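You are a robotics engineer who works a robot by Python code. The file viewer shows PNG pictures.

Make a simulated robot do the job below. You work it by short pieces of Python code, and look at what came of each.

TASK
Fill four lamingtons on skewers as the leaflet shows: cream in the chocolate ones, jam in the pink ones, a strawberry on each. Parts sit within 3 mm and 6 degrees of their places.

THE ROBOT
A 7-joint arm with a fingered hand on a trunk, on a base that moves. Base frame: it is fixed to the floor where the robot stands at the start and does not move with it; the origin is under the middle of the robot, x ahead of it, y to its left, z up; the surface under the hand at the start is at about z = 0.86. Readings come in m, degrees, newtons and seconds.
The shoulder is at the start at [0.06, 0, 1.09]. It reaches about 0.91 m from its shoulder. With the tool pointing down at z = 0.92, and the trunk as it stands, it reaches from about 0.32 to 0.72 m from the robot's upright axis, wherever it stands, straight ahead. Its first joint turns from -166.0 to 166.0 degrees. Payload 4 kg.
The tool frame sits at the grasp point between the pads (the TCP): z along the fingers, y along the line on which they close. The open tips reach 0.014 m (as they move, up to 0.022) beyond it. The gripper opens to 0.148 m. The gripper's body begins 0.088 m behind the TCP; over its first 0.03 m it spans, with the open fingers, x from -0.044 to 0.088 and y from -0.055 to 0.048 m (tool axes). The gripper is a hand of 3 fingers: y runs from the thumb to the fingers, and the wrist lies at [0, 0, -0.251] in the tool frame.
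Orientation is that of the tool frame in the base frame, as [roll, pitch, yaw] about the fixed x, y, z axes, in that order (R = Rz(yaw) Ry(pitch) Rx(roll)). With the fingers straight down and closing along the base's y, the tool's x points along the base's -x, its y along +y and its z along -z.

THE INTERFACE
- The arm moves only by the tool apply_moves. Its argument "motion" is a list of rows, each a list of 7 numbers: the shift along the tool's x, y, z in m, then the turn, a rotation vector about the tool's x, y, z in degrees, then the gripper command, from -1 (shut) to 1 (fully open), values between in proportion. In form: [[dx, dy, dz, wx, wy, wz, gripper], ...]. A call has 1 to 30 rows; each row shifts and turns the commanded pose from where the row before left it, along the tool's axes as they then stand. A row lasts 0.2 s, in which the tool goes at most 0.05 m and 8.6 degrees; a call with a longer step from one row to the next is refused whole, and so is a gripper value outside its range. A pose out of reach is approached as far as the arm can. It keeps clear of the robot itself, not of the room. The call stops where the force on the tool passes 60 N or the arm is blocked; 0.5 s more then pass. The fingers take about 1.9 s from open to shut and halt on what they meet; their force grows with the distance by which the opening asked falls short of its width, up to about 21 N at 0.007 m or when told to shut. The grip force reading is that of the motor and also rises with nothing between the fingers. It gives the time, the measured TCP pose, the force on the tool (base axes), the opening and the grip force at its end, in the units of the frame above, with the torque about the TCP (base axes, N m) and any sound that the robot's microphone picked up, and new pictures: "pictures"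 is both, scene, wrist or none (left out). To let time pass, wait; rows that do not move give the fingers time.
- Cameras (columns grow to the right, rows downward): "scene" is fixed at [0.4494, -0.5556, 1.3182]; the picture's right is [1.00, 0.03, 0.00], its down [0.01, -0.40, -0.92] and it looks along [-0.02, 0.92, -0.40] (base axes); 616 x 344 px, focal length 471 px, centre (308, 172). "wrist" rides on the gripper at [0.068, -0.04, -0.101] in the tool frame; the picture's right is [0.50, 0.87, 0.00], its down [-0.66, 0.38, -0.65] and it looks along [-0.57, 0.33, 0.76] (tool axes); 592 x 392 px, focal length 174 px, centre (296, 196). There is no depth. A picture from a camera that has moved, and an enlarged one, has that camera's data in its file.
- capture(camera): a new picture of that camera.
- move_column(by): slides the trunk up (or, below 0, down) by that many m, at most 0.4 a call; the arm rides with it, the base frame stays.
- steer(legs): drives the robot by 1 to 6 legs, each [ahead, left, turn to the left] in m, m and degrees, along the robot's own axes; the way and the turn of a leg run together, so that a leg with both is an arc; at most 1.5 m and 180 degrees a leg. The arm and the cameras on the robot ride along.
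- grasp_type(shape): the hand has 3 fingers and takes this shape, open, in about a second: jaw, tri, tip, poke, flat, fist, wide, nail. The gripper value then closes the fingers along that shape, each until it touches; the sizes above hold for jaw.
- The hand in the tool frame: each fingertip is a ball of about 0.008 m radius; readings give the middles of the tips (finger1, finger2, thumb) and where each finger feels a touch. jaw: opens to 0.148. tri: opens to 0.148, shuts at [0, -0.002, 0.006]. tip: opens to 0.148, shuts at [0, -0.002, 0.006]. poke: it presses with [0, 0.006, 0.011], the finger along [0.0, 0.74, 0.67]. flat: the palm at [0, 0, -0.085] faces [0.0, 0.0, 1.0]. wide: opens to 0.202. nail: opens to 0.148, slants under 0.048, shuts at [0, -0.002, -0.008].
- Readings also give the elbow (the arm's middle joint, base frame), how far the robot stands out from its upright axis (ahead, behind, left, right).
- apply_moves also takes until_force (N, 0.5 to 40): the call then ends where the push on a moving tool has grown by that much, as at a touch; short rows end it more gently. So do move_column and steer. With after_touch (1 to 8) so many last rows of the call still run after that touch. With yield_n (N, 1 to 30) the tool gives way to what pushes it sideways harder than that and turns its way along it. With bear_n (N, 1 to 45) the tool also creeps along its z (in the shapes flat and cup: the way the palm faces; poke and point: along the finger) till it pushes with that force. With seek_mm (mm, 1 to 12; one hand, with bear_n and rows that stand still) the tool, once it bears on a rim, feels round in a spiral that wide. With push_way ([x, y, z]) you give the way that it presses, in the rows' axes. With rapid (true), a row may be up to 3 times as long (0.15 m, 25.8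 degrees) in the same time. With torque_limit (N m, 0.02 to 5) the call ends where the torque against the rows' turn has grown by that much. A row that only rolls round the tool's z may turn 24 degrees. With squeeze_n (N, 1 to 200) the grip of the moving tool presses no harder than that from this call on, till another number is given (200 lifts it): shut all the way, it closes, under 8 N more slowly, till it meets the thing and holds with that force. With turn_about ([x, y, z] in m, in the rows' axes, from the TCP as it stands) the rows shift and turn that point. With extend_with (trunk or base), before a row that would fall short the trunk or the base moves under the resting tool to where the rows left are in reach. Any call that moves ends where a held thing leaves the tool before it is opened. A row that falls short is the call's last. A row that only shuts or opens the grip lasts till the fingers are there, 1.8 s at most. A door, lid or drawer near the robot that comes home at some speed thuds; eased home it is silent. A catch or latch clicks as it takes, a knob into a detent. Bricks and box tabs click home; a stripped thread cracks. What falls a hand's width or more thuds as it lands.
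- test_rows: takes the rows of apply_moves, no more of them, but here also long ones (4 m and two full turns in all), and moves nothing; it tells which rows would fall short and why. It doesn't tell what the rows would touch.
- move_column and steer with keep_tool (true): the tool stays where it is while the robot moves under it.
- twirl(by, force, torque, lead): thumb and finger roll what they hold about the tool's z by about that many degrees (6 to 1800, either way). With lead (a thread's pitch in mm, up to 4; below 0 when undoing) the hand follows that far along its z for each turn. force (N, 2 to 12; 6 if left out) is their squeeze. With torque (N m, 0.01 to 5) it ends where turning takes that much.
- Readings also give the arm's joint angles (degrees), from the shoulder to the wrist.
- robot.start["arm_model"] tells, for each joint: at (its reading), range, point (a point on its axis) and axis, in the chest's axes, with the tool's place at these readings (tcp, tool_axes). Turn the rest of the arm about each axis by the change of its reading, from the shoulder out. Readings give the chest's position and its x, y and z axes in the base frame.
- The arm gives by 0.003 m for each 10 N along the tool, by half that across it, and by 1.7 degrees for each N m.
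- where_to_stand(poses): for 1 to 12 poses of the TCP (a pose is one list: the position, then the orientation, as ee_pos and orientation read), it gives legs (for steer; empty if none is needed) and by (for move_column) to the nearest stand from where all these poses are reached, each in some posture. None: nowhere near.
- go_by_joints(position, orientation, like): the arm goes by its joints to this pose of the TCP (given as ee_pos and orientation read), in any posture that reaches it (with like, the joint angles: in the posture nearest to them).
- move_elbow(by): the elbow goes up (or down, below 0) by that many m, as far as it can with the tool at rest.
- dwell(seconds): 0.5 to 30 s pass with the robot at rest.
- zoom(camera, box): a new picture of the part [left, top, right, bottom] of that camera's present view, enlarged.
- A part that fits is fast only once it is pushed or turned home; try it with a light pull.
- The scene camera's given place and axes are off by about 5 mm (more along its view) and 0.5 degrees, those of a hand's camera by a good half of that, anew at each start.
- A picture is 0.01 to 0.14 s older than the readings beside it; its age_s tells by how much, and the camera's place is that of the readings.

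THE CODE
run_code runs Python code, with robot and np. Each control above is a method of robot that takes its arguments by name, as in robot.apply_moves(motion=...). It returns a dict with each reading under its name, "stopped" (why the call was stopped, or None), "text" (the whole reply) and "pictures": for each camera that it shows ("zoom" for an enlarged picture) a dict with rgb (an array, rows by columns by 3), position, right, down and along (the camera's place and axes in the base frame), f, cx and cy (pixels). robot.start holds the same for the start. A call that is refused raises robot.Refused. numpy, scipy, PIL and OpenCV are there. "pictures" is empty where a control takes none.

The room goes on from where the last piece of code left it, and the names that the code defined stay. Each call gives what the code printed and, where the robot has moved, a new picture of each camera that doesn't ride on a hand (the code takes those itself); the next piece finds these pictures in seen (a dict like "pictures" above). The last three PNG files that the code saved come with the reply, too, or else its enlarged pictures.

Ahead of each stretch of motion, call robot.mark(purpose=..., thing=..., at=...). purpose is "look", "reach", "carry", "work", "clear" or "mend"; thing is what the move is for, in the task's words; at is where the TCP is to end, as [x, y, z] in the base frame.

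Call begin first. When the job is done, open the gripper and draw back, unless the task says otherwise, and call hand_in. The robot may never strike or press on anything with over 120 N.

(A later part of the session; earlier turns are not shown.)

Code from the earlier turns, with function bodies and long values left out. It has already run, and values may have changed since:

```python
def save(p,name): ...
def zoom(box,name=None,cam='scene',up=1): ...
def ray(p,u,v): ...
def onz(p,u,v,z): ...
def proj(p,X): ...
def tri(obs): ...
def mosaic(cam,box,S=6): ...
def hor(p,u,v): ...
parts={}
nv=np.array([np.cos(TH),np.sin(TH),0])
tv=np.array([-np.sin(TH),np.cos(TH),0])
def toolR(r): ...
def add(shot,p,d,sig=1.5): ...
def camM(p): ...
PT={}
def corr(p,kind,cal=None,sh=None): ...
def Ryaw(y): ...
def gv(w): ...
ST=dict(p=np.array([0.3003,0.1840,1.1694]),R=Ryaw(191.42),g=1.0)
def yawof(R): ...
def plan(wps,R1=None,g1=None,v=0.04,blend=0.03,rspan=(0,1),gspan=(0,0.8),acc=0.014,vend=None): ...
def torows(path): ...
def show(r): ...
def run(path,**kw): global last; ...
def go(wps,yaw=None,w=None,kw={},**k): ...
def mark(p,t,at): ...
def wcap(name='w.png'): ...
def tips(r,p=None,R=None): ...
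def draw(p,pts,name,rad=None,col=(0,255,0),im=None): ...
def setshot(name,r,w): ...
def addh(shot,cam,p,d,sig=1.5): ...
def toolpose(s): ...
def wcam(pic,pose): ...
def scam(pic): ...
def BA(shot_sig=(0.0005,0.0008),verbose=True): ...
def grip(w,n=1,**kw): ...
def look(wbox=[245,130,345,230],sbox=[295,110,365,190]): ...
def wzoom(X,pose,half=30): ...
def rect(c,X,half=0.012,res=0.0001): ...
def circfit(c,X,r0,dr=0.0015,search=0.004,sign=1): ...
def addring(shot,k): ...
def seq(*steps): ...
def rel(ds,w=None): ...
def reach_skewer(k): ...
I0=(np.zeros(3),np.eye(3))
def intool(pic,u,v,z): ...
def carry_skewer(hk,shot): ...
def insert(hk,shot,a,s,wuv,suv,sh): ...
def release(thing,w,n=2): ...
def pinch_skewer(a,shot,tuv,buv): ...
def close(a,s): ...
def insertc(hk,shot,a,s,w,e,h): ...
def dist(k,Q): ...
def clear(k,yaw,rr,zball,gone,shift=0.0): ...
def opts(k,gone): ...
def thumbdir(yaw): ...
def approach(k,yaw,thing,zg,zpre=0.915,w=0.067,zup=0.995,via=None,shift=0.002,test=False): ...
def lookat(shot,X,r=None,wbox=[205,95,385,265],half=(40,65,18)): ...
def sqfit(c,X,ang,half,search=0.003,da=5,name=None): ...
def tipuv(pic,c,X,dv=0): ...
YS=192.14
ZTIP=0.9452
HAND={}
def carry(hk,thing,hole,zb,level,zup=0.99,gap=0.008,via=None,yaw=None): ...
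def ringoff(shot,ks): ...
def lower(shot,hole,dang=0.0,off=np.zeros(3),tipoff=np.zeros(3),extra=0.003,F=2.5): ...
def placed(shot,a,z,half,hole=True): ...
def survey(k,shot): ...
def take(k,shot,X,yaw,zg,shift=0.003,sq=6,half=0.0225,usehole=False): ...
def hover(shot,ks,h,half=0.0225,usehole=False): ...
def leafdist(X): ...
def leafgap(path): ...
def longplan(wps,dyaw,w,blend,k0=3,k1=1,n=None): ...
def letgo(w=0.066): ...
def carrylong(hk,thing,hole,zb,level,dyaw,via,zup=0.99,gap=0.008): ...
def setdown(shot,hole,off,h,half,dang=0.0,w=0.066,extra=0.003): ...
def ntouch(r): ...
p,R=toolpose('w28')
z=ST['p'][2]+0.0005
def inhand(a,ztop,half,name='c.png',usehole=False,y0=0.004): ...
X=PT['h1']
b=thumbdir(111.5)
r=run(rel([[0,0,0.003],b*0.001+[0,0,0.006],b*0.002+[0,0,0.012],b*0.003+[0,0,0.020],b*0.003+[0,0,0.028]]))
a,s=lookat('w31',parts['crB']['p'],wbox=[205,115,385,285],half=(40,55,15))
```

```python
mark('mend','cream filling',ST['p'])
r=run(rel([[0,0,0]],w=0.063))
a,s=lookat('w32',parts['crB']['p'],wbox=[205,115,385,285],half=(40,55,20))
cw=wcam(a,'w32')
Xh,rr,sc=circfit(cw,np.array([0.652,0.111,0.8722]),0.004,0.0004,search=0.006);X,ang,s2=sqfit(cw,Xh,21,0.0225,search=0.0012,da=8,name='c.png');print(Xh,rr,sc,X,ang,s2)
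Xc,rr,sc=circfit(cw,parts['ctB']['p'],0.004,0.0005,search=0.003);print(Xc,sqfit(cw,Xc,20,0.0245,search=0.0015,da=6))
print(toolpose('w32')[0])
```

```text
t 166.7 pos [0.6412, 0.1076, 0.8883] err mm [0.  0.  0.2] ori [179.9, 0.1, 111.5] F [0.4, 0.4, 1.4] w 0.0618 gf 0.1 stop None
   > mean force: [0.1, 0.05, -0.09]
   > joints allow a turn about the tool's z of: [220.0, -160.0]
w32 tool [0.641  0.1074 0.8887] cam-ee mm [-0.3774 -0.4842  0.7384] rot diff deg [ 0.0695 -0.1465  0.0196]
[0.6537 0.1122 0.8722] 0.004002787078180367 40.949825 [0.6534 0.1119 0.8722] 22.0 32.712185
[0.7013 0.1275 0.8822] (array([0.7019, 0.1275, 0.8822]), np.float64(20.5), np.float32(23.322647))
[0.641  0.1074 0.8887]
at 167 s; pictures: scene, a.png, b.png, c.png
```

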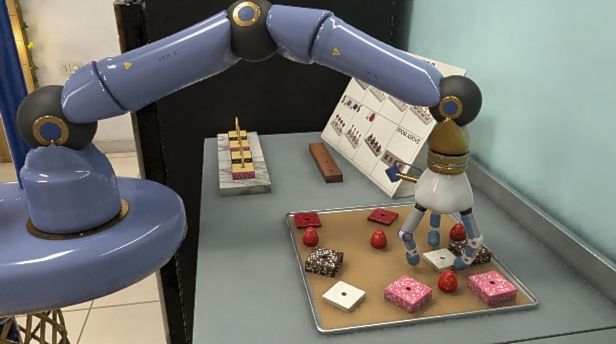

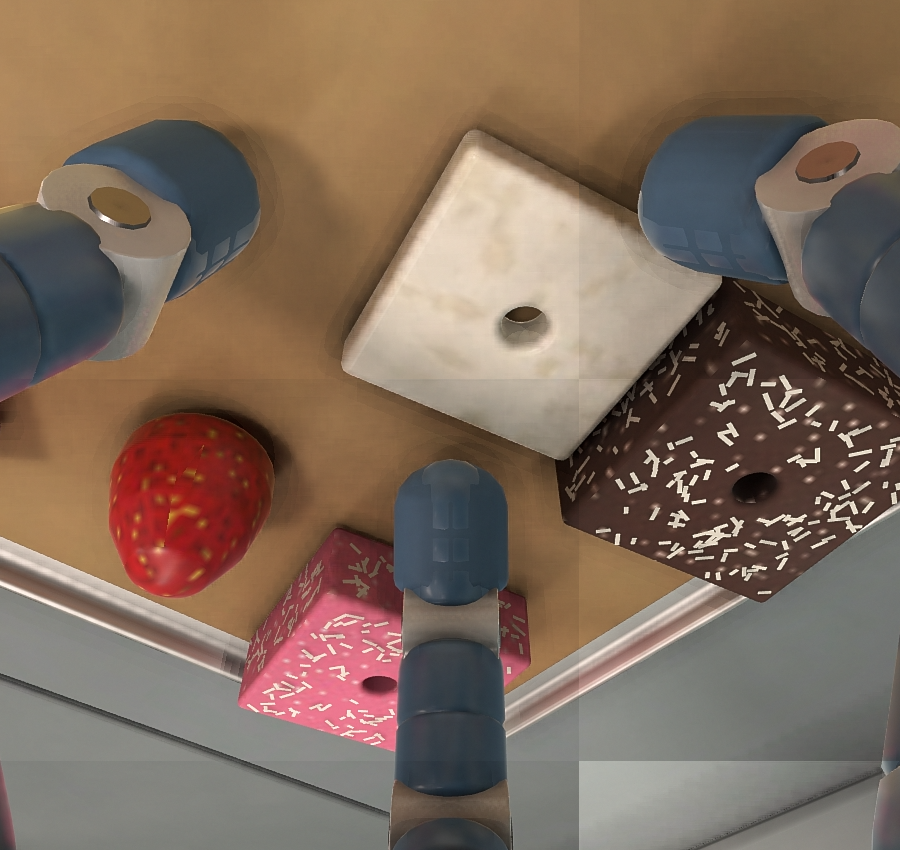

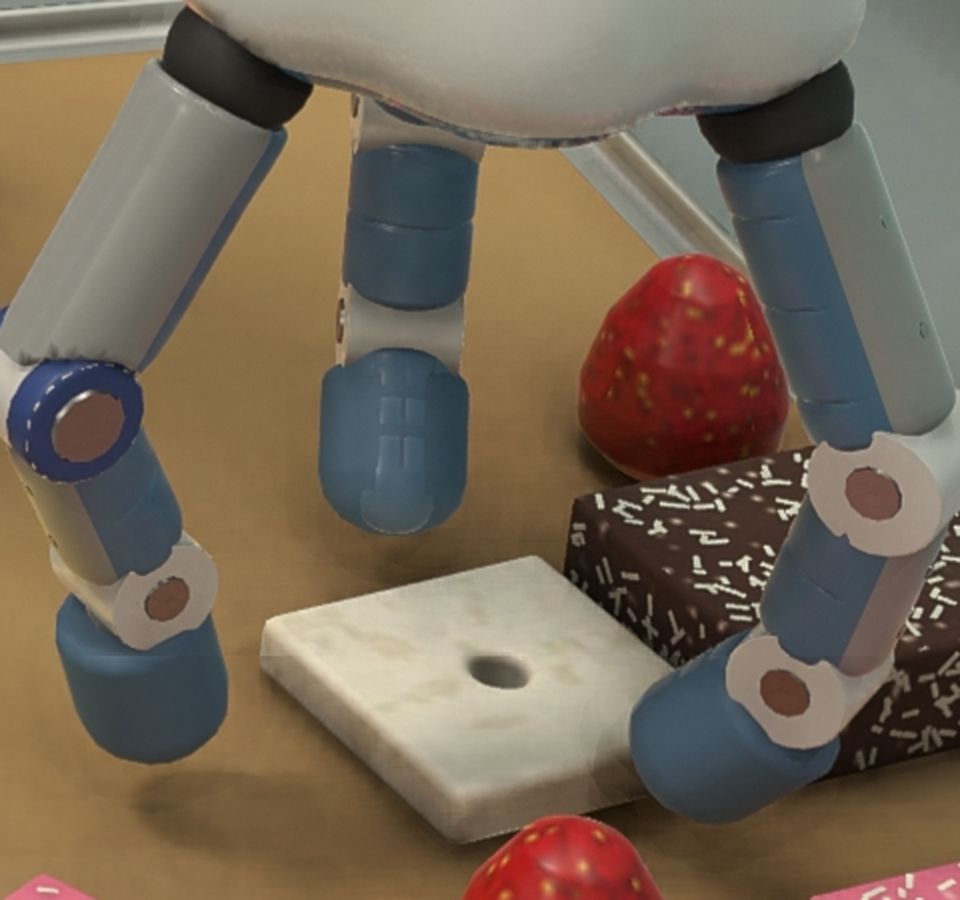

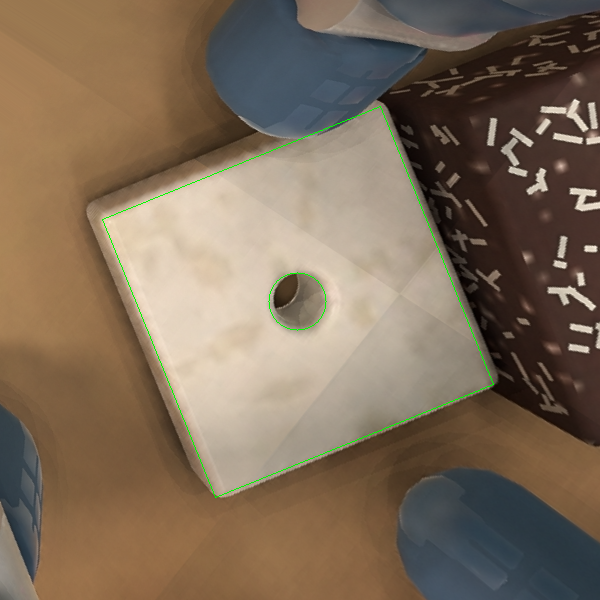

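```python
parts['crB'].update(p=np.array([0.6536,0.1119,0.8722]),ang=22.0)
def feel(X,yaw,ztop,zc=0.8785):
    R=Ryaw(yaw);zs=list(np.arange(ztop-0.003,zc+0.004,-0.005))+list(np.arange(zc+0.003,zc-0.0051,-0.001))
    path=[(np.r_[X[:2],z],R,ST['g']) for z in zs];path.append((path[-1][0]+[0,0,0.001],R,ST['g']))
    r=robot.apply_moves(motion=torows(path),until_force=1.5,after_touch=1)
    ST.update(p=np.r_[X[:2],r['ee_pos'][2]],R=R);show(r);global last;last=r;return r
ST['p']=toolpose('w32')[0].copy();X=parts['crB']['p']+thumbdir(112)*0.008
mark('mend','cream filling',[X[0],X[1],0.878])
ST0=dict(ST);r=feel(X,112,0.8905);print(r['fingertips'])
a,s=lookat('w33',parts['crB']['p'],wbox=[205,115,385,285],half=(40,45,25))
```

```text
t 168.9 pos [0.6472, 0.1088, 0.8799] err mm [ 1.  -0.1  0. ] ori [179.8, 0.0, 112.0] F [0.1, -0.2, -0.1] w 0.0622 gf 0.1 stop None
   > joints allow a turn about the tool's z of: [220.0, -160.0]
   > a touch in row 7; it went on from row 12
[[0.0342, 0.0198, 0.0063], [-0.0336, 0.0198, 0.0061], [0.0002, -0.0387, 0.0059]]
w33 tool [0.647  0.1091 0.8799] cam-ee mm [-0.4795  0.5701  0.0291] rot diff deg [-0.0762 -0.1065  0.0372]
at 169 s; pictures: scene, a.png, b.png
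```

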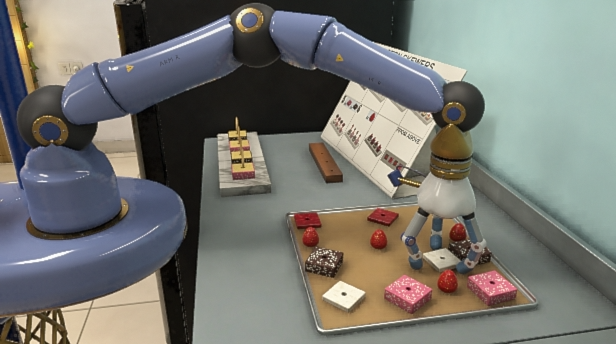

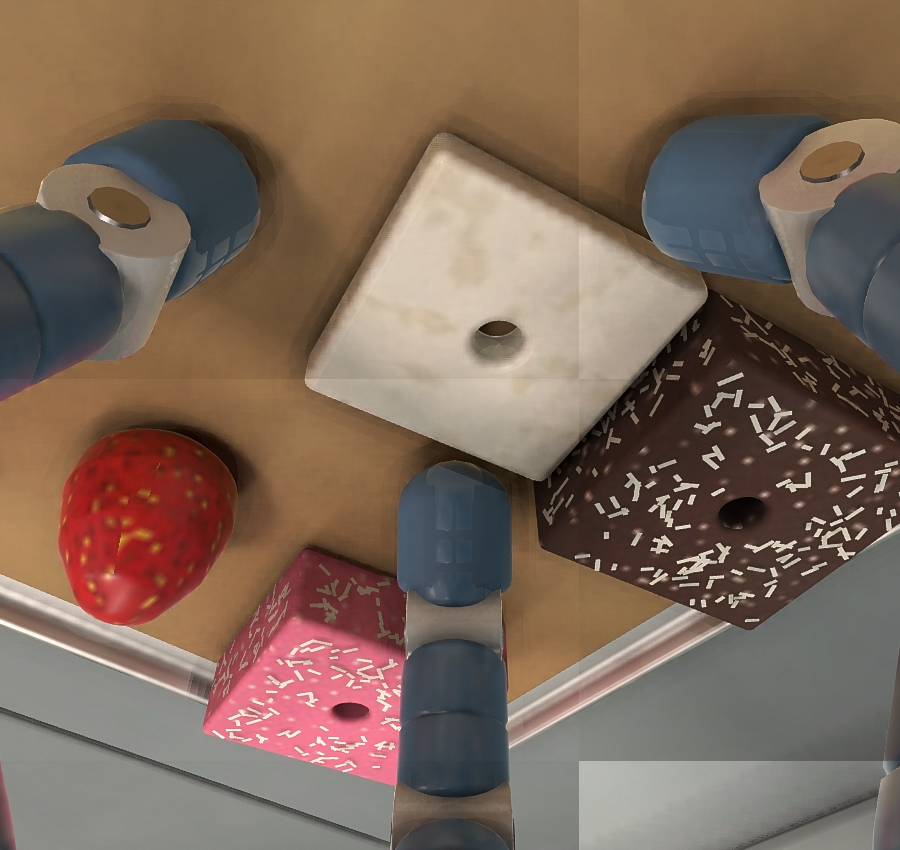

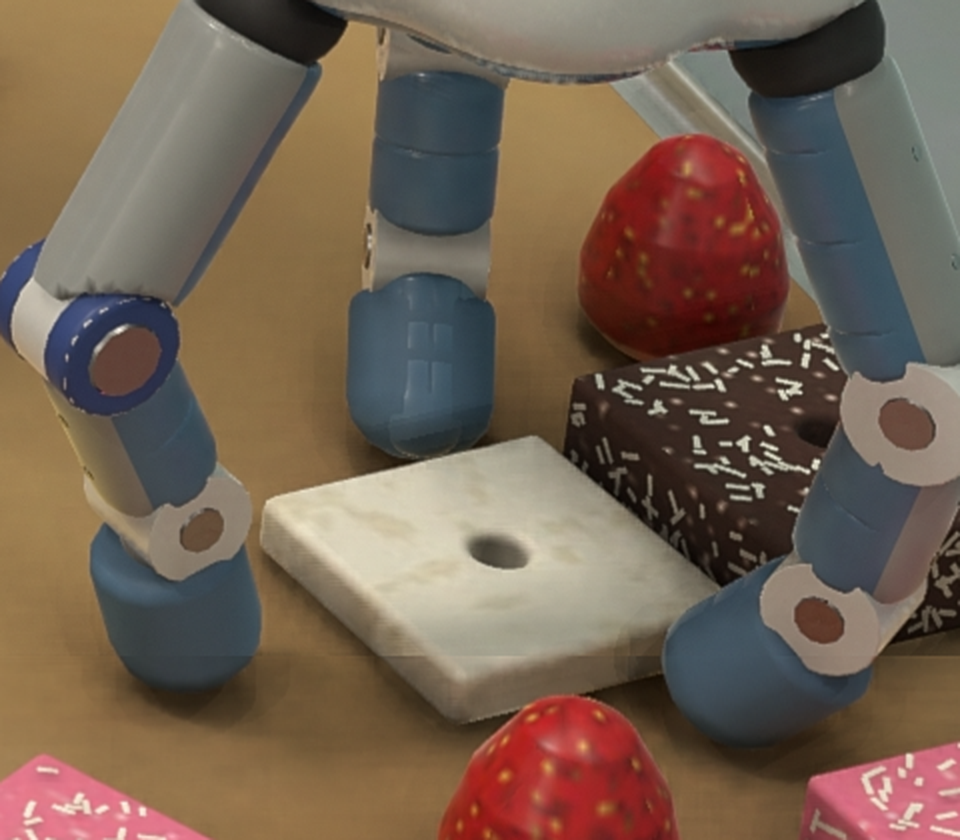

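```python
r=grip(0.0,n=1,squeeze_n=2);print(r['fingertips'],ntouch(r))
if ntouch(r)<3 or r['gripper_force']<1:
    r=grip(0.0,n=2);print(r['fingertips'],ntouch(r))
assert ntouch(r)==3
zgrip=ST['p'][2]
r=run(rel([[0,0,-0.0015],[0,0,-0.003],[0,0,-0.0045],[0,0,-0.0055],[0,0,-0.0055],[0,0,-0.0055]]),until_force=14);print(r['fingertips'])
a,s=lookat('w34',parts['crB']['p'],wbox=[205,115,385,285],half=(40,45,25))
```

```text
t 170.6 pos [0.6472, 0.1088, 0.88] err mm [ 1.  -0.1  0.1] ori [179.8, 0.0, 112.0] F [0.3, 0.1, 0.5] w 0.0394 gf 2.3 stop None
   > mean force: [0.07, 0.11, 0.18]
   > touch: [[0.0229, 0.0174, 0.0071], [-0.0235, 0.0168, 0.0076], [0.0002, -0.0141, 0.0054]]
   > joints allow a turn about the tool's z of: [220.0, -160.0]
[[0.0295, 0.0173, 0.0053], [-0.0304, 0.016, 0.0063], [0.0, -0.021, 0.0064]] 3
t 172.0 pos [0.6462, 0.1089, 0.8783] err mm [ 0.  -0.   3.9] ori [179.6, 0.1, 112.1] F [1.3, -0.6, 6.5] w 0.0402 gf 1.9 stop None
   > mean force: [0.57, 0.48, 6.57]
   > touch: [[0.0266, 0.0166, 0.009], [-0.0268, 0.0155, 0.0083], [-0.0004, -0.0167, 0.0089]]
   > joints allow a turn about the tool's z of: [220.0, -160.0]
[[0.0295, 0.0173, 0.0053], [-0.0294, 0.0172, 0.0068], [-0.001, -0.02, 0.0053]]
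w34 tool [0.6461 0.1093 0.8785] cam-ee mm [-0.2701  0.8689  0.3373] rot diff deg [ 0.0213 -0.0879 -0.0828]
at 172 s; pictures: scene, a.png, b.png
```

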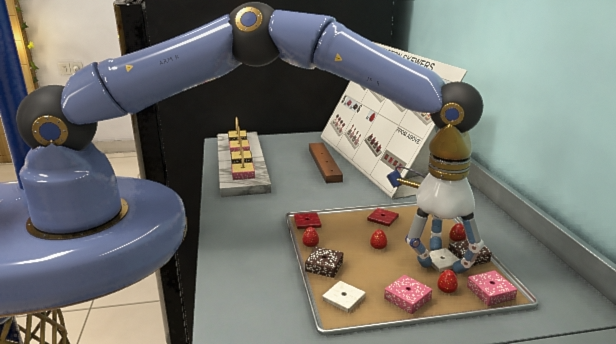

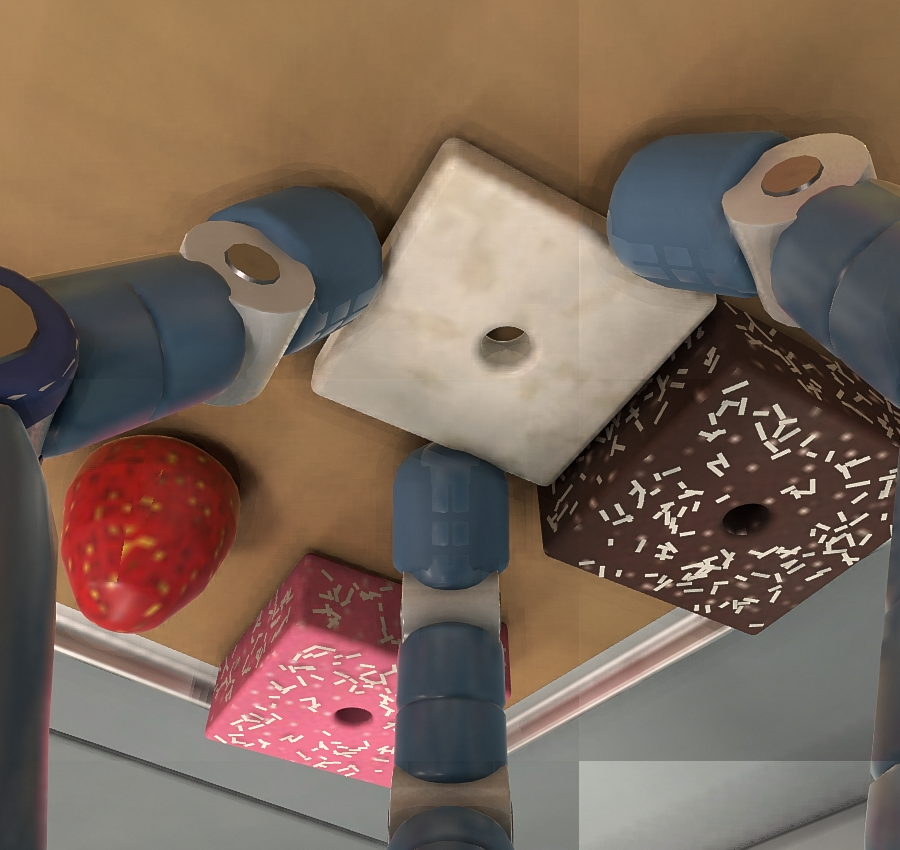

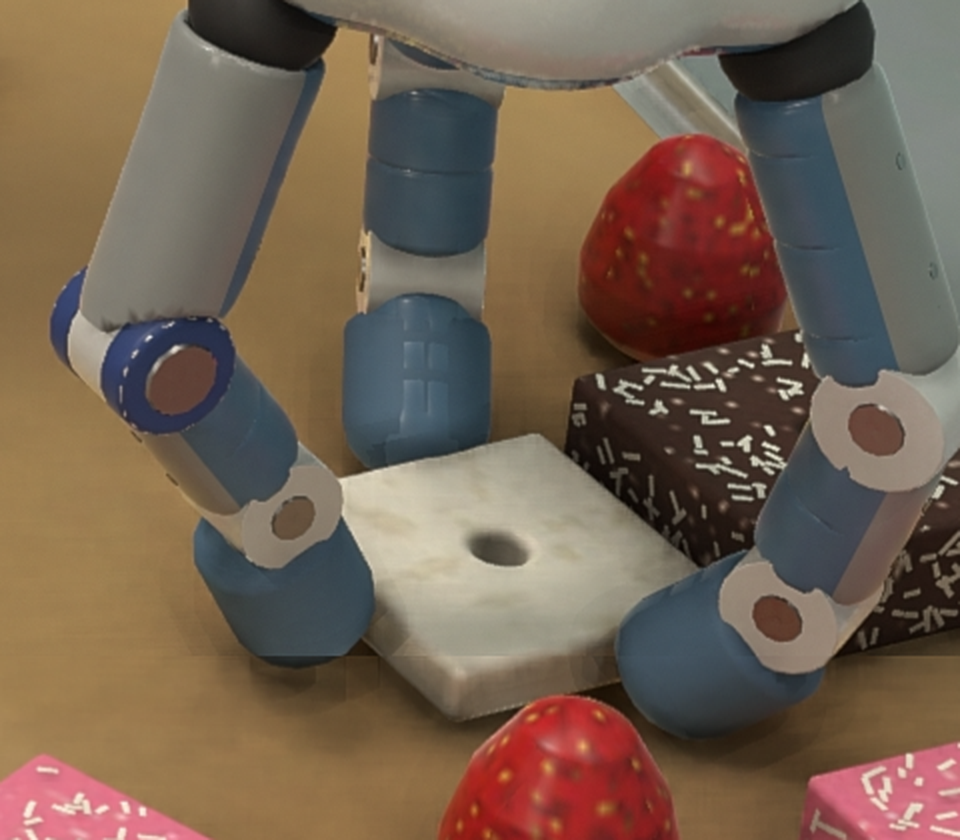

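```python
X=PT['h1'];mark('carry','cream filling',[X[0],X[1],0.913])
b=thumbdir(112)
r=run(rel([[0,0,0.002],[0,0,0.0045],b*0.0005+[0,0,0.007],b*0.001+[0,0,0.010]]));print(r['fingertips'])
a=mosaic('wrist',[240,115,365,235],S=5);inhand(a,0.005,0.0225,usehole=True,y0=0.009)
r=robot.dwell(seconds=2.0);show(r);print(r['fingertips']);last=r
a,s=lookat('w35',parts['crB']['p'],wbox=[205,115,385,285],half=(40,45,25))
hole,ang=inhand(a,0.005,0.0225,usehole=True,y0=0.009)
```

```text
t 173.1 pos [0.6453, 0.1093, 0.8854] err mm [0.  0.8 1. ] ori [179.7, 0.0, 112.1] F [0.1, 0.0, -0.1] w 0.0401 gf 1.9 stop None
   > touch: [[0.0249, 0.0172, 0.0074], [-0.0222, 0.0169, 0.0068], [0.0001, -0.0144, 0.0055]]
   > joints allow a turn about the tool's z of: [220.0, -160.0]
[[0.0295, 0.0173, 0.0053], [-0.0294, 0.0172, 0.0068], [-0.001, -0.02, 0.0053]]
in hand: hole [2.3221 7.8956] r 0.0039 sc 39 square [2.6221 7.2956] ang -2.0 sc 29
t 175.1 pos [0.6453, 0.1092, 0.8854] err mm [0.  0.7 1. ] ori [179.7, 0.0, 112.1] F [-0.3, 0.1, -0.7] w 0.0401 gf 1.7 stop None
   > mean force: [0.1, 0.04, -0.18]
   > touch: [[0.0241, 0.0173, 0.0068], [-0.0228, 0.0168, 0.0067], [0.0003, -0.0135, 0.0061]]
[[0.0295, 0.0173, 0.0053], [-0.0294, 0.0172, 0.0068], [-0.001, -0.02, 0.0053]]
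w35 tool [0.645  0.1084 0.8851] cam-ee mm [-0.6379 -1.501  -0.6071] rot diff deg [-0.0648  0.078  -0.0663]
in hand: hole [2.1638 7.8926] r 0.004 sc 39 square [2.7638 7.2926] ang -2.0 sc 29
at 175 s; pictures: scene, a.png, b.png, c.png
```

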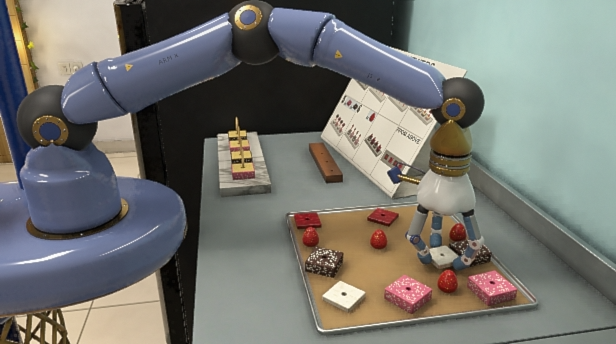

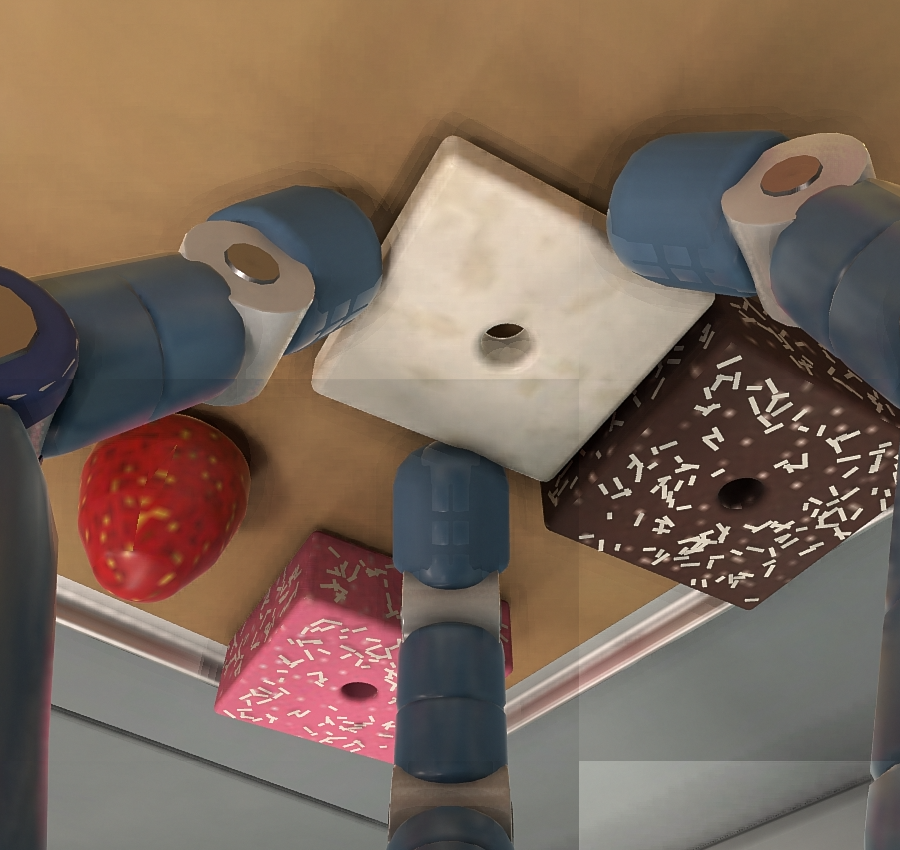

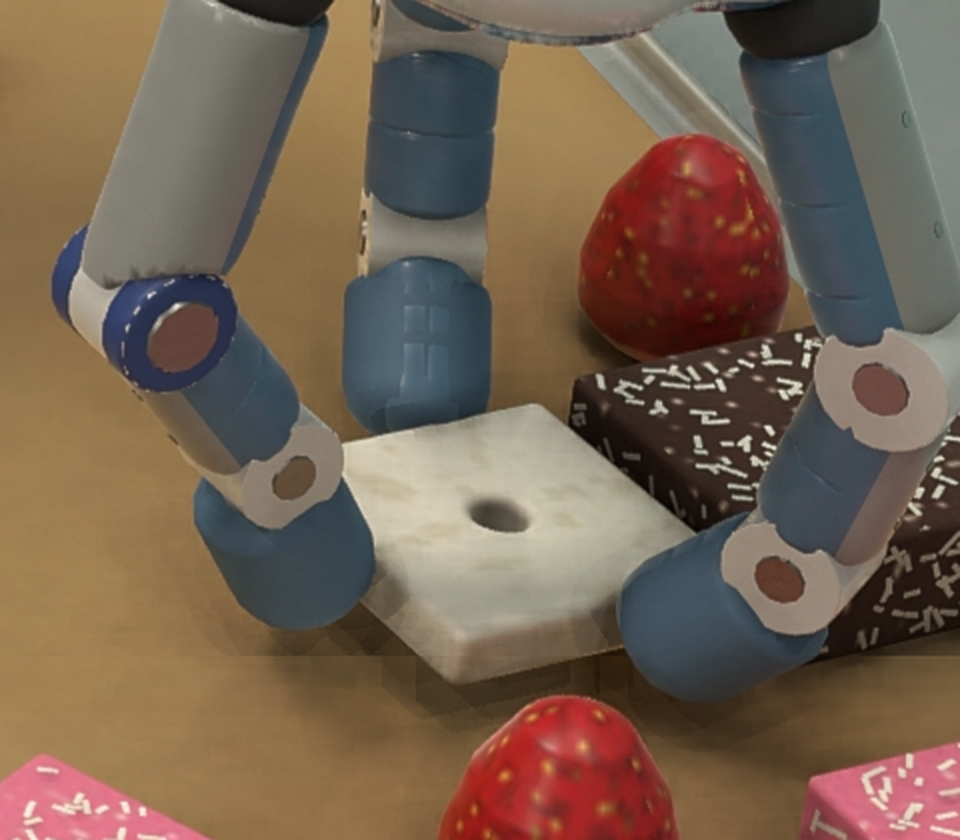

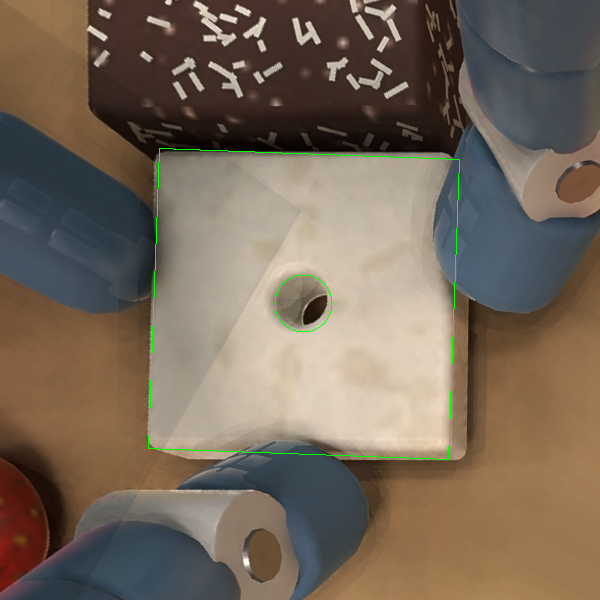

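```python
ZP=0.8644;ZS=0.881
ST['p']=toolpose('w35')[0].copy()
def carry(hk,thing,hole,zb,level,zup=0.985,gap=0.008,via=None,yaw=None,pre=((0,0,0.003),(0,0,0.010)),v=0.036,acc=0.011):
    yaw=YS if yaw is None else yaw
    R=Ryaw(yaw);X=PT[hk]-R@np.r_[hole,0];p=ST['p'].copy();HAND.update(hole=np.array(hole),zb=zb,level=level,hk=hk,thing=thing)
    zh=ZTIP+gap+zb;zc=max(zh+0.014,zup)
    mark('carry',thing,[X[0],X[1],level+zb])
    def main():
        q=ST['p'];wps=[[q[0],q[1],0.94]]+([via] if via is not None else [])+[[X[0],X[1],zc],[X[0],X[1],zh]]
        mid=np.array([X[0],X[1],zc]);d=np.array([p[0],p[1],zc])-mid
        if via is None: wps.insert(1,mid+d*0.62)
        L=np.linalg.norm(np.diff(np.array([q]+wps),axis=0),axis=1);f0=L[0]*0.75/L.sum()
        return plan(wps,R,blend=[0.025,0.1,0.012],rspan=(f0,0.9),v=v,acc=acc)
    path=seq(lambda:rel(pre),main) if len(pre) else main()
    t=robot.test_rows(motion=torows(path[:30]))['text'];assert 'every row is in reach' in t,t
    assert leafgap(path)>0.02
    r=run(path);assert not r['stopped'];return r
r=carry('h1','cream filling',(0.0012,0.0085),0.0146,ZS+0.018,pre=())
def hover(shot,ks,h,half=0.0225,usehole=False):
    a,s=lookat(shot,PT[HAND['hk']],wbox=[205,115,385,285],half=(35,65,15))
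    hole,ang=inhand(a,HAND['zb']-h,half,usehole=usehole,y0=HAND['hole'][1]);off=tipoffs(shot,ks);return hole,ang,off
def tipoffs(shot,ks):
    """pose check against the sponge squares or holes of stacks nearby"""
    out=[]
    for k,z,hf in ks:
        zz=wzoom(np.r_[PT[k][:2],z],shot);a=mosaic('wrist',[int(np.clip(296-(zz['cx']/6)+49-75,0,442)),int(np.clip(196-(zz['cy']/6)+33-60,0,272)),int(np.clip(296-(zz['cx']/6)+49-75,0,442))+150,int(np.clip(196-(zz['cy']/6)+33-60,0,272))+120],S=4)
        X0=np.r_[PT[k][:2],z];X,ang,sc=sqfit(wcam(a,shot),X0,12.14,hf,search=0.003);print('  stack',k,'off mm',1000*(X-X0)[:2],'angle',round(ang-12.14,1),'sc',round(float(sc)))
    return np.zeros(3)
hole,ang,off=hover('w36',[('h2',ZS+0.018,0.0227),('h3',ZS+0.018,0.0227)],0.0084,usehole=True)
```

```text
t 180.6 pos [0.2313, 0.6501, 0.968] err mm [-0.1  0.9  0.2] ori [179.9, 0.3, -167.9] F [0.6, -0.1, 0.4] w 0.0388 gf 2.0 stop None
   > touch: [[0.0232, 0.0173, 0.0065], [-0.0247, 0.0171, 0.0073], [-0.0011, -0.0126, 0.006]]
   > joints allow a turn about the tool's z of: [240.0, -170.0]
w36 tool [0.2316 0.6503 0.9682] cam-ee mm [0.6149 0.3008 0.4708] rot diff deg [-0.0056 -0.0856  0.0804]
in hand: hole [1.769  8.6886] r 0.0039 sc 33 square [2.069  8.0886] ang -1.5 sc 23
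  stack h2 off mm [-0.3  0.3] angle 0.5 sc 34
  stack h3 off mm [0.3 0.6] angle 0.0 sc 30
at 181 s; pictures: scene, a.png, b.png, c.png
```

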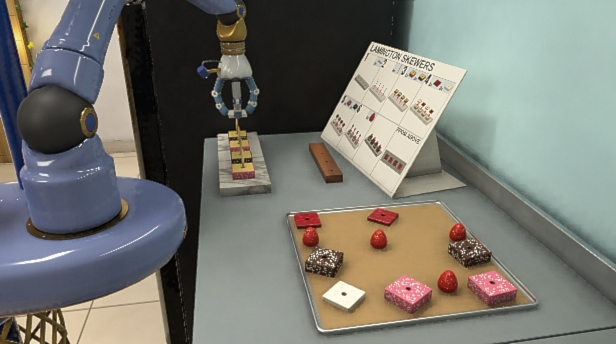

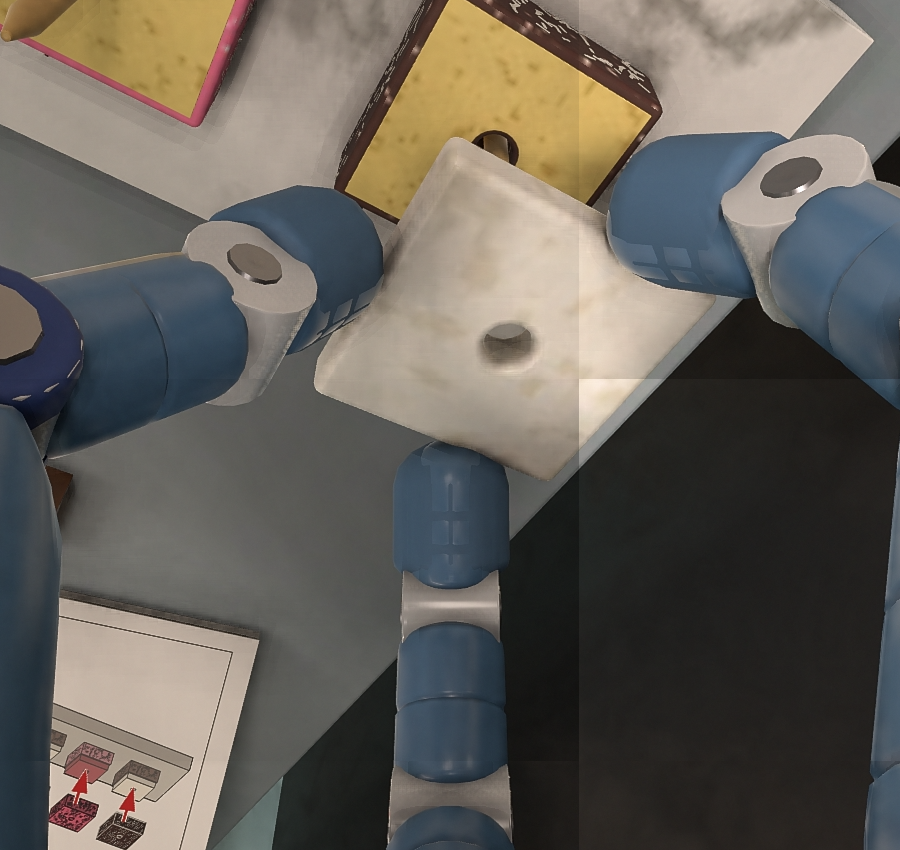

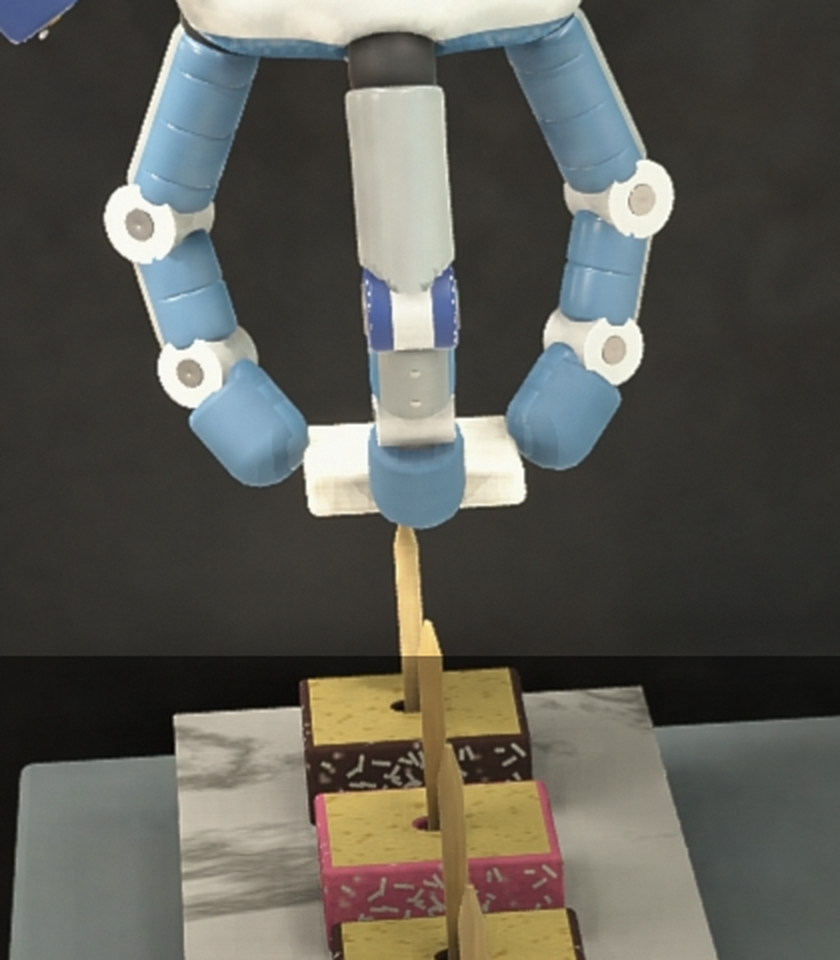

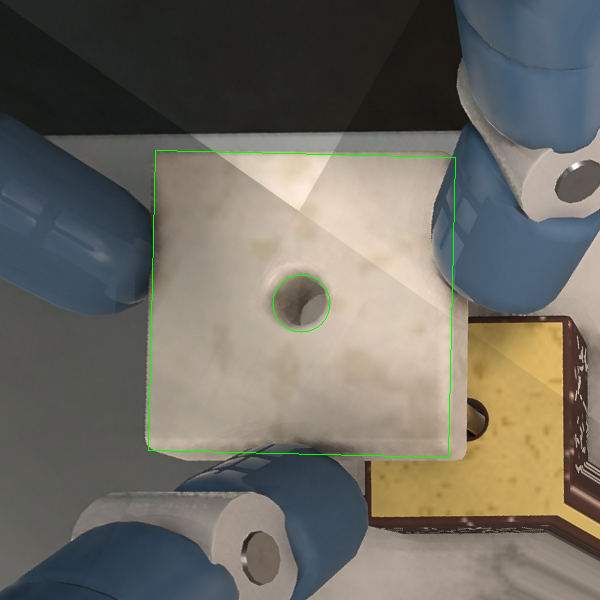

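```python
r=lower('w36',(0.0013,0.0088),dang=-0.7,tipoff=np.array([-0.0005,0,0]),extra=0.002,F=2.0)
a,s=lookat('w37',PT['h1'],wbox=[205,115,385,285],half=(35,50,15));placed('w37',a,ZS+0.0264,0.0225)
```

```text
shift mm [-0.1313 -1.3615] final z 0.9136
t 183.6 pos [0.2307, 0.6485, 0.9169] err mm [0. 0. 0.] ori [-180.0, 0.2, -168.4] F [-0.5, -0.7, -0.8] w 0.0389 gf 1.7 stop stopped in row 13: the force on the tool changed by as much as was asked; the commanded pose now lies on the row's line, as far along as the tool got
   > touch: [[0.0232, 0.0164, 0.0066], [-0.024, 0.0173, 0.0067], [-0.0002, -0.0129, 0.007]]
   > joints allow a turn about the tool's z of: [240.0, -170.0]
   > stopped in row 13: the force on the tool changed by as much as was asked; the commanded pose now lies on the row's line, as far along as the tool got
underside above its level, mm: 3.3000000000000806
w37 tool [0.231  0.6488 0.9171] cam-ee mm [0.5067 0.5441 0.3564] rot diff deg [ 0.0905 -0.1445  0.0514]
placed: off mm [1.5 2.1] angle off 0.0 score 22
at 184 s; pictures: scene, a.png, b.png
```

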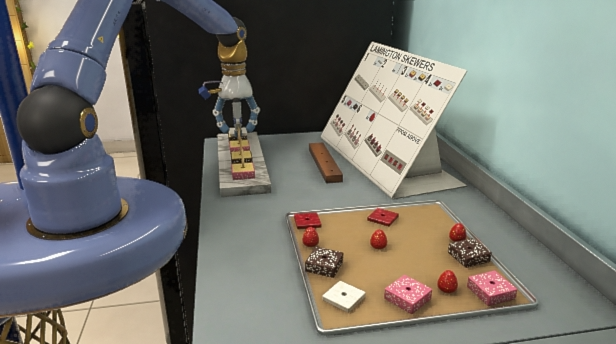

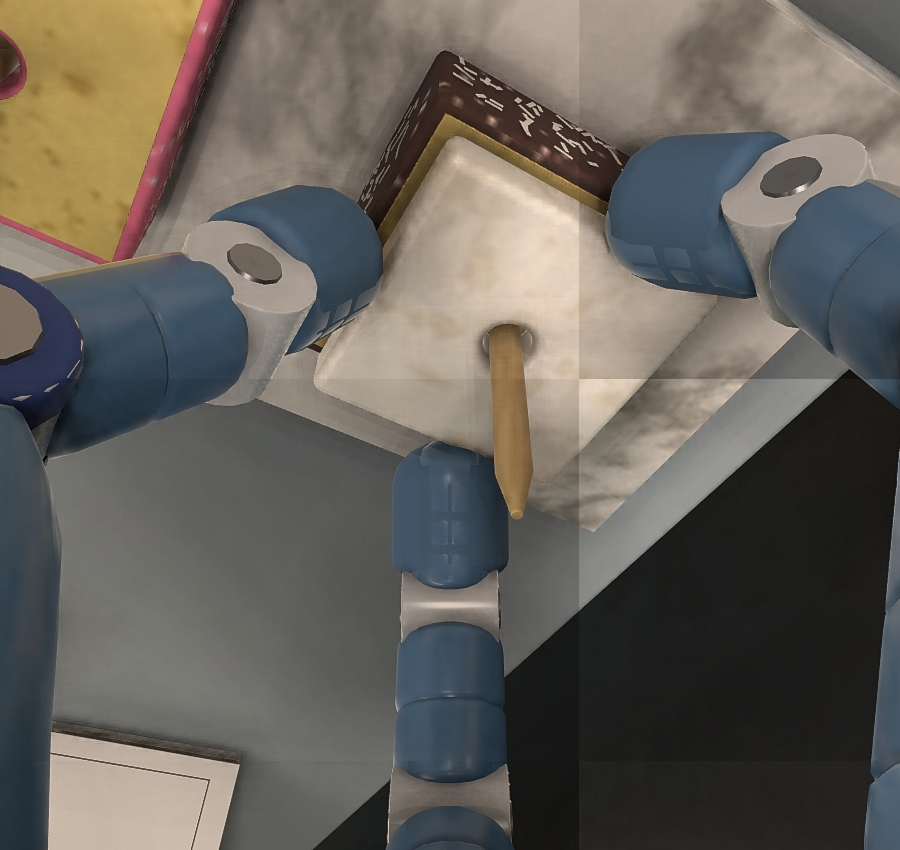

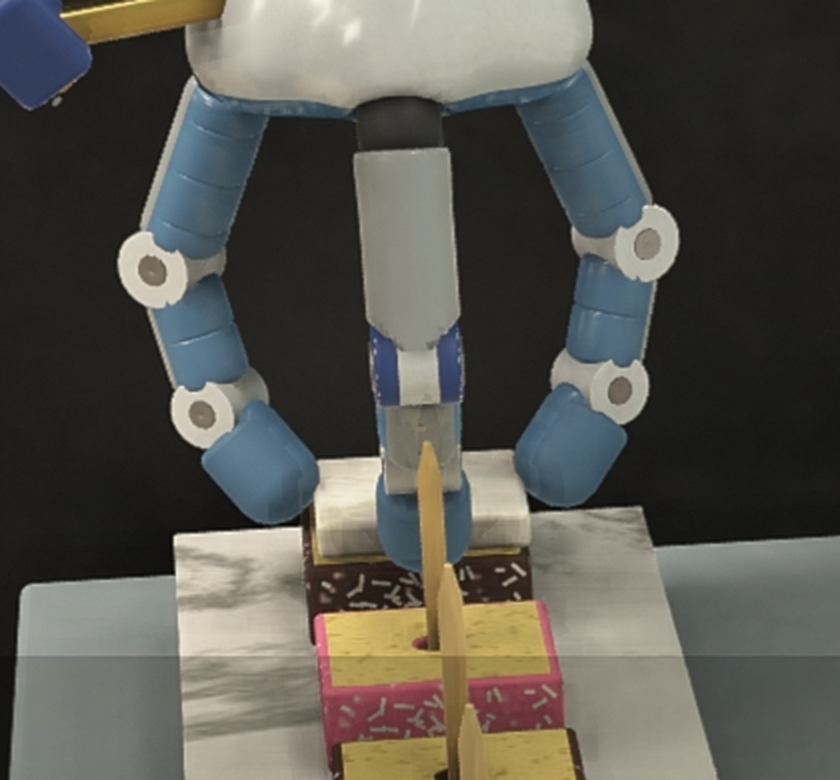

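```python
r=run(rel([[0,0,-0.002],[0,0,-0.0036],[0,0,-0.0045],[0,0,-0.0045],[0,0,-0.0045]]))
a,s=lookat('w38',PT['h1'],wbox=[205,115,385,285],half=(35,50,15));placed('w38',a,ZS+0.0264,0.0225)
```

```text
t 184.7 pos [0.231, 0.6493, 0.916] err mm [0.3 0.8 3.6] ori [179.6, 0.2, -168.3] F [0.9, -0.5, 7.3] w 0.0392 gf 2.1 stop None
   > mean force: [-0.44, -0.5, 7.22]
   > touch: [[0.024, 0.0193, 0.0099], [-0.0243, 0.0167, 0.0063], [0.0005, -0.0131, 0.0057]]
   > joints allow a turn about the tool's z of: [240.0, -170.0]
w38 tool [0.2311 0.6491 0.916 ] cam-ee mm [ 0.2004 -0.3358  0.0018] rot diff deg [-0.0278  0.0062 -0.0819]
placed: off mm [1.8 2.7] angle off 0.5 score 23
at 185 s; pictures: scene, a.png, b.png
```

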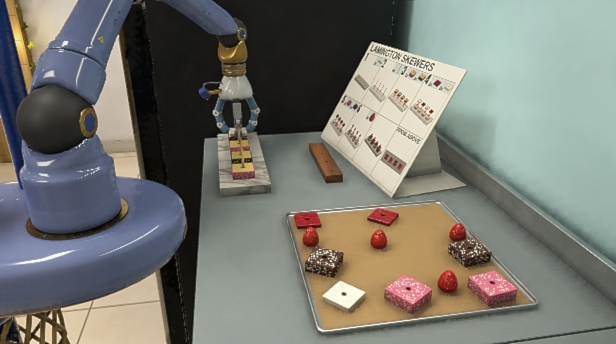

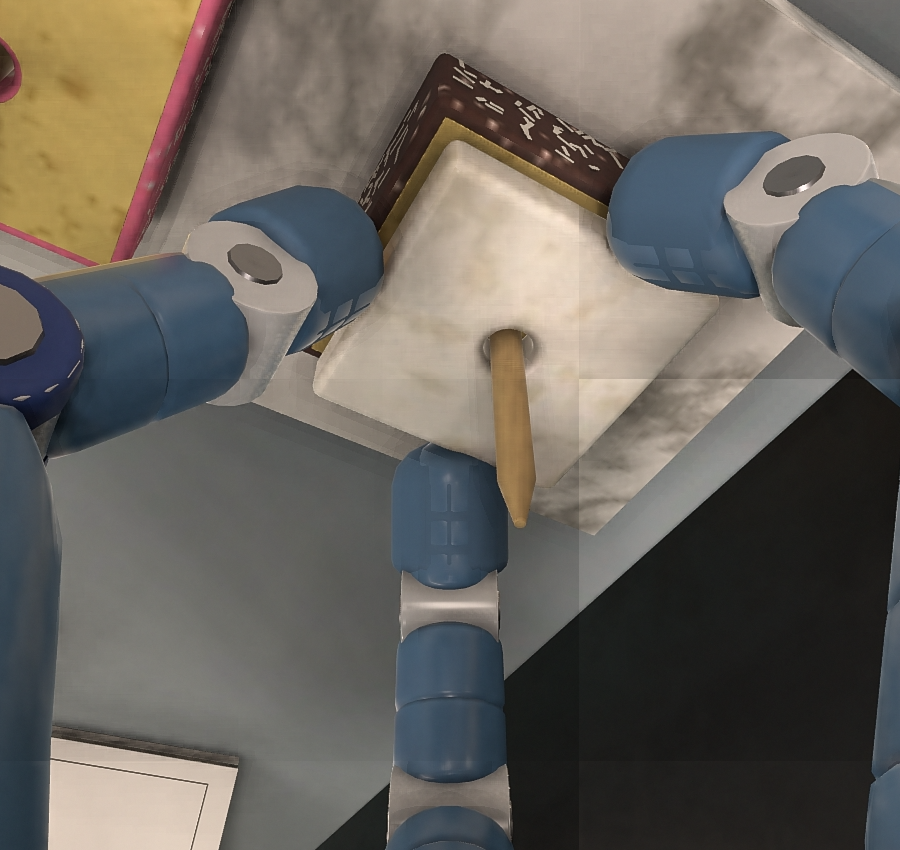

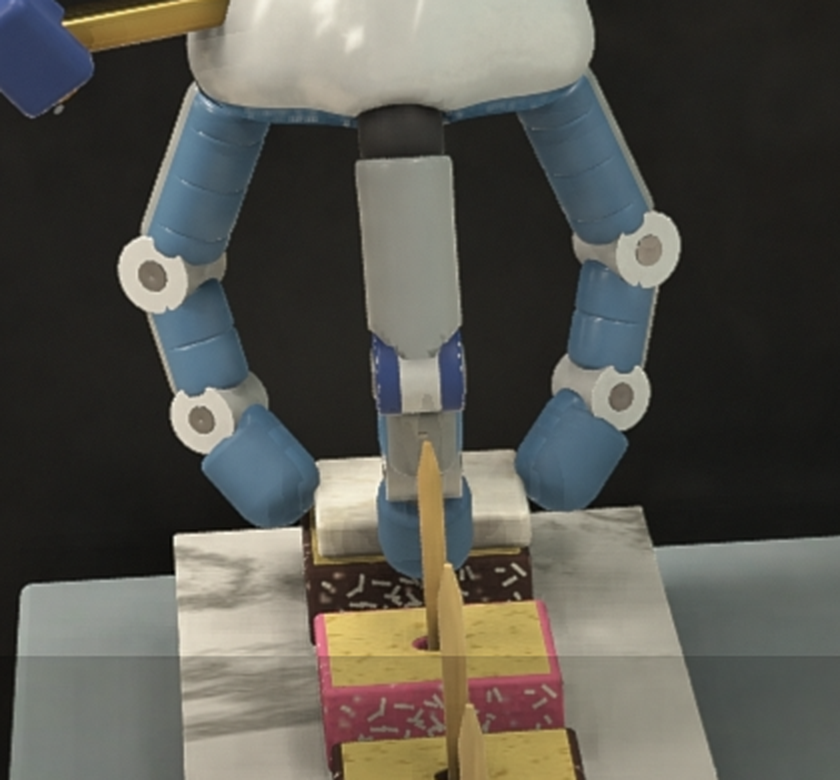

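```python
placed('w38',a,0.9105,0.0225)
LV=[0.8815,0.9018,0.9110,0.9312]
mark('clear','cream filling',ST['p']+[0,0,0.08])
r=run(seq(lambda:rel([[0,0,0.0042]]),lambda:rel([[0,0,0]],w=0.060)));assert ntouch(r)==0
r=approach('jamB',148.6,'jam filling',0.8795,zpre=0.908,w=0.062,zup=0.985,via=nv*0.45+tv*0.33+[0,0,0.985],shift=0.004)
Xh,ang=survey('jamB','w39')
```

```text
placed: off mm [-0.3  0.6] angle off -0.5 score 26
t 186.4 pos [0.2331, 0.6489, 0.9171] err mm [2.4 0.4 0.5] ori [180.0, 0.3, -168.3] F [0.1, -0.7, 0.2] w 0.061 gf 0.1 stop None
   > joints allow a turn about the tool's z of: [240.0, -170.0]
19 every row is in reach
fingertips at the last pose, as now bent (base frame): [[0.554, 0.287, 0.902], [0.612, 0.25, 0.902], [0.553, 0.22, 0.902]]
t 190.6 pos [0.5729, 0.2546, 0.9074] err mm [-0.1  0.9 -0.6] ori [-179.8, -0.1, 148.3] F [-0.2, 1.0, -0.3] w 0.0607 gf 0.0 stop None
   > joints allow a turn about the tool's z of: [260.0, -160.0]
[[0.0338, 0.0194, 0.0063], [-0.033, 0.0193, 0.0054], [0.0003, -0.0391, 0.0065]] [-21.4, 48.6, -35.2, 81.0, 29.9, 60.0, -66.7]
w39 tool [0.573  0.2547 0.9077] cam-ee mm [0.1016 0.1609 0.6982] rot diff deg [ 0.0059 -0.2253  0.0739]
hole [0.5739 0.2579 0.8723] d mm [-1.234  0.806] r 0.0042 sc 16 | square [0.3 0. ] ang -30.9 was -31.4 sc 25
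at 191 s; pictures: scene, a.png, b.png, c.png
```

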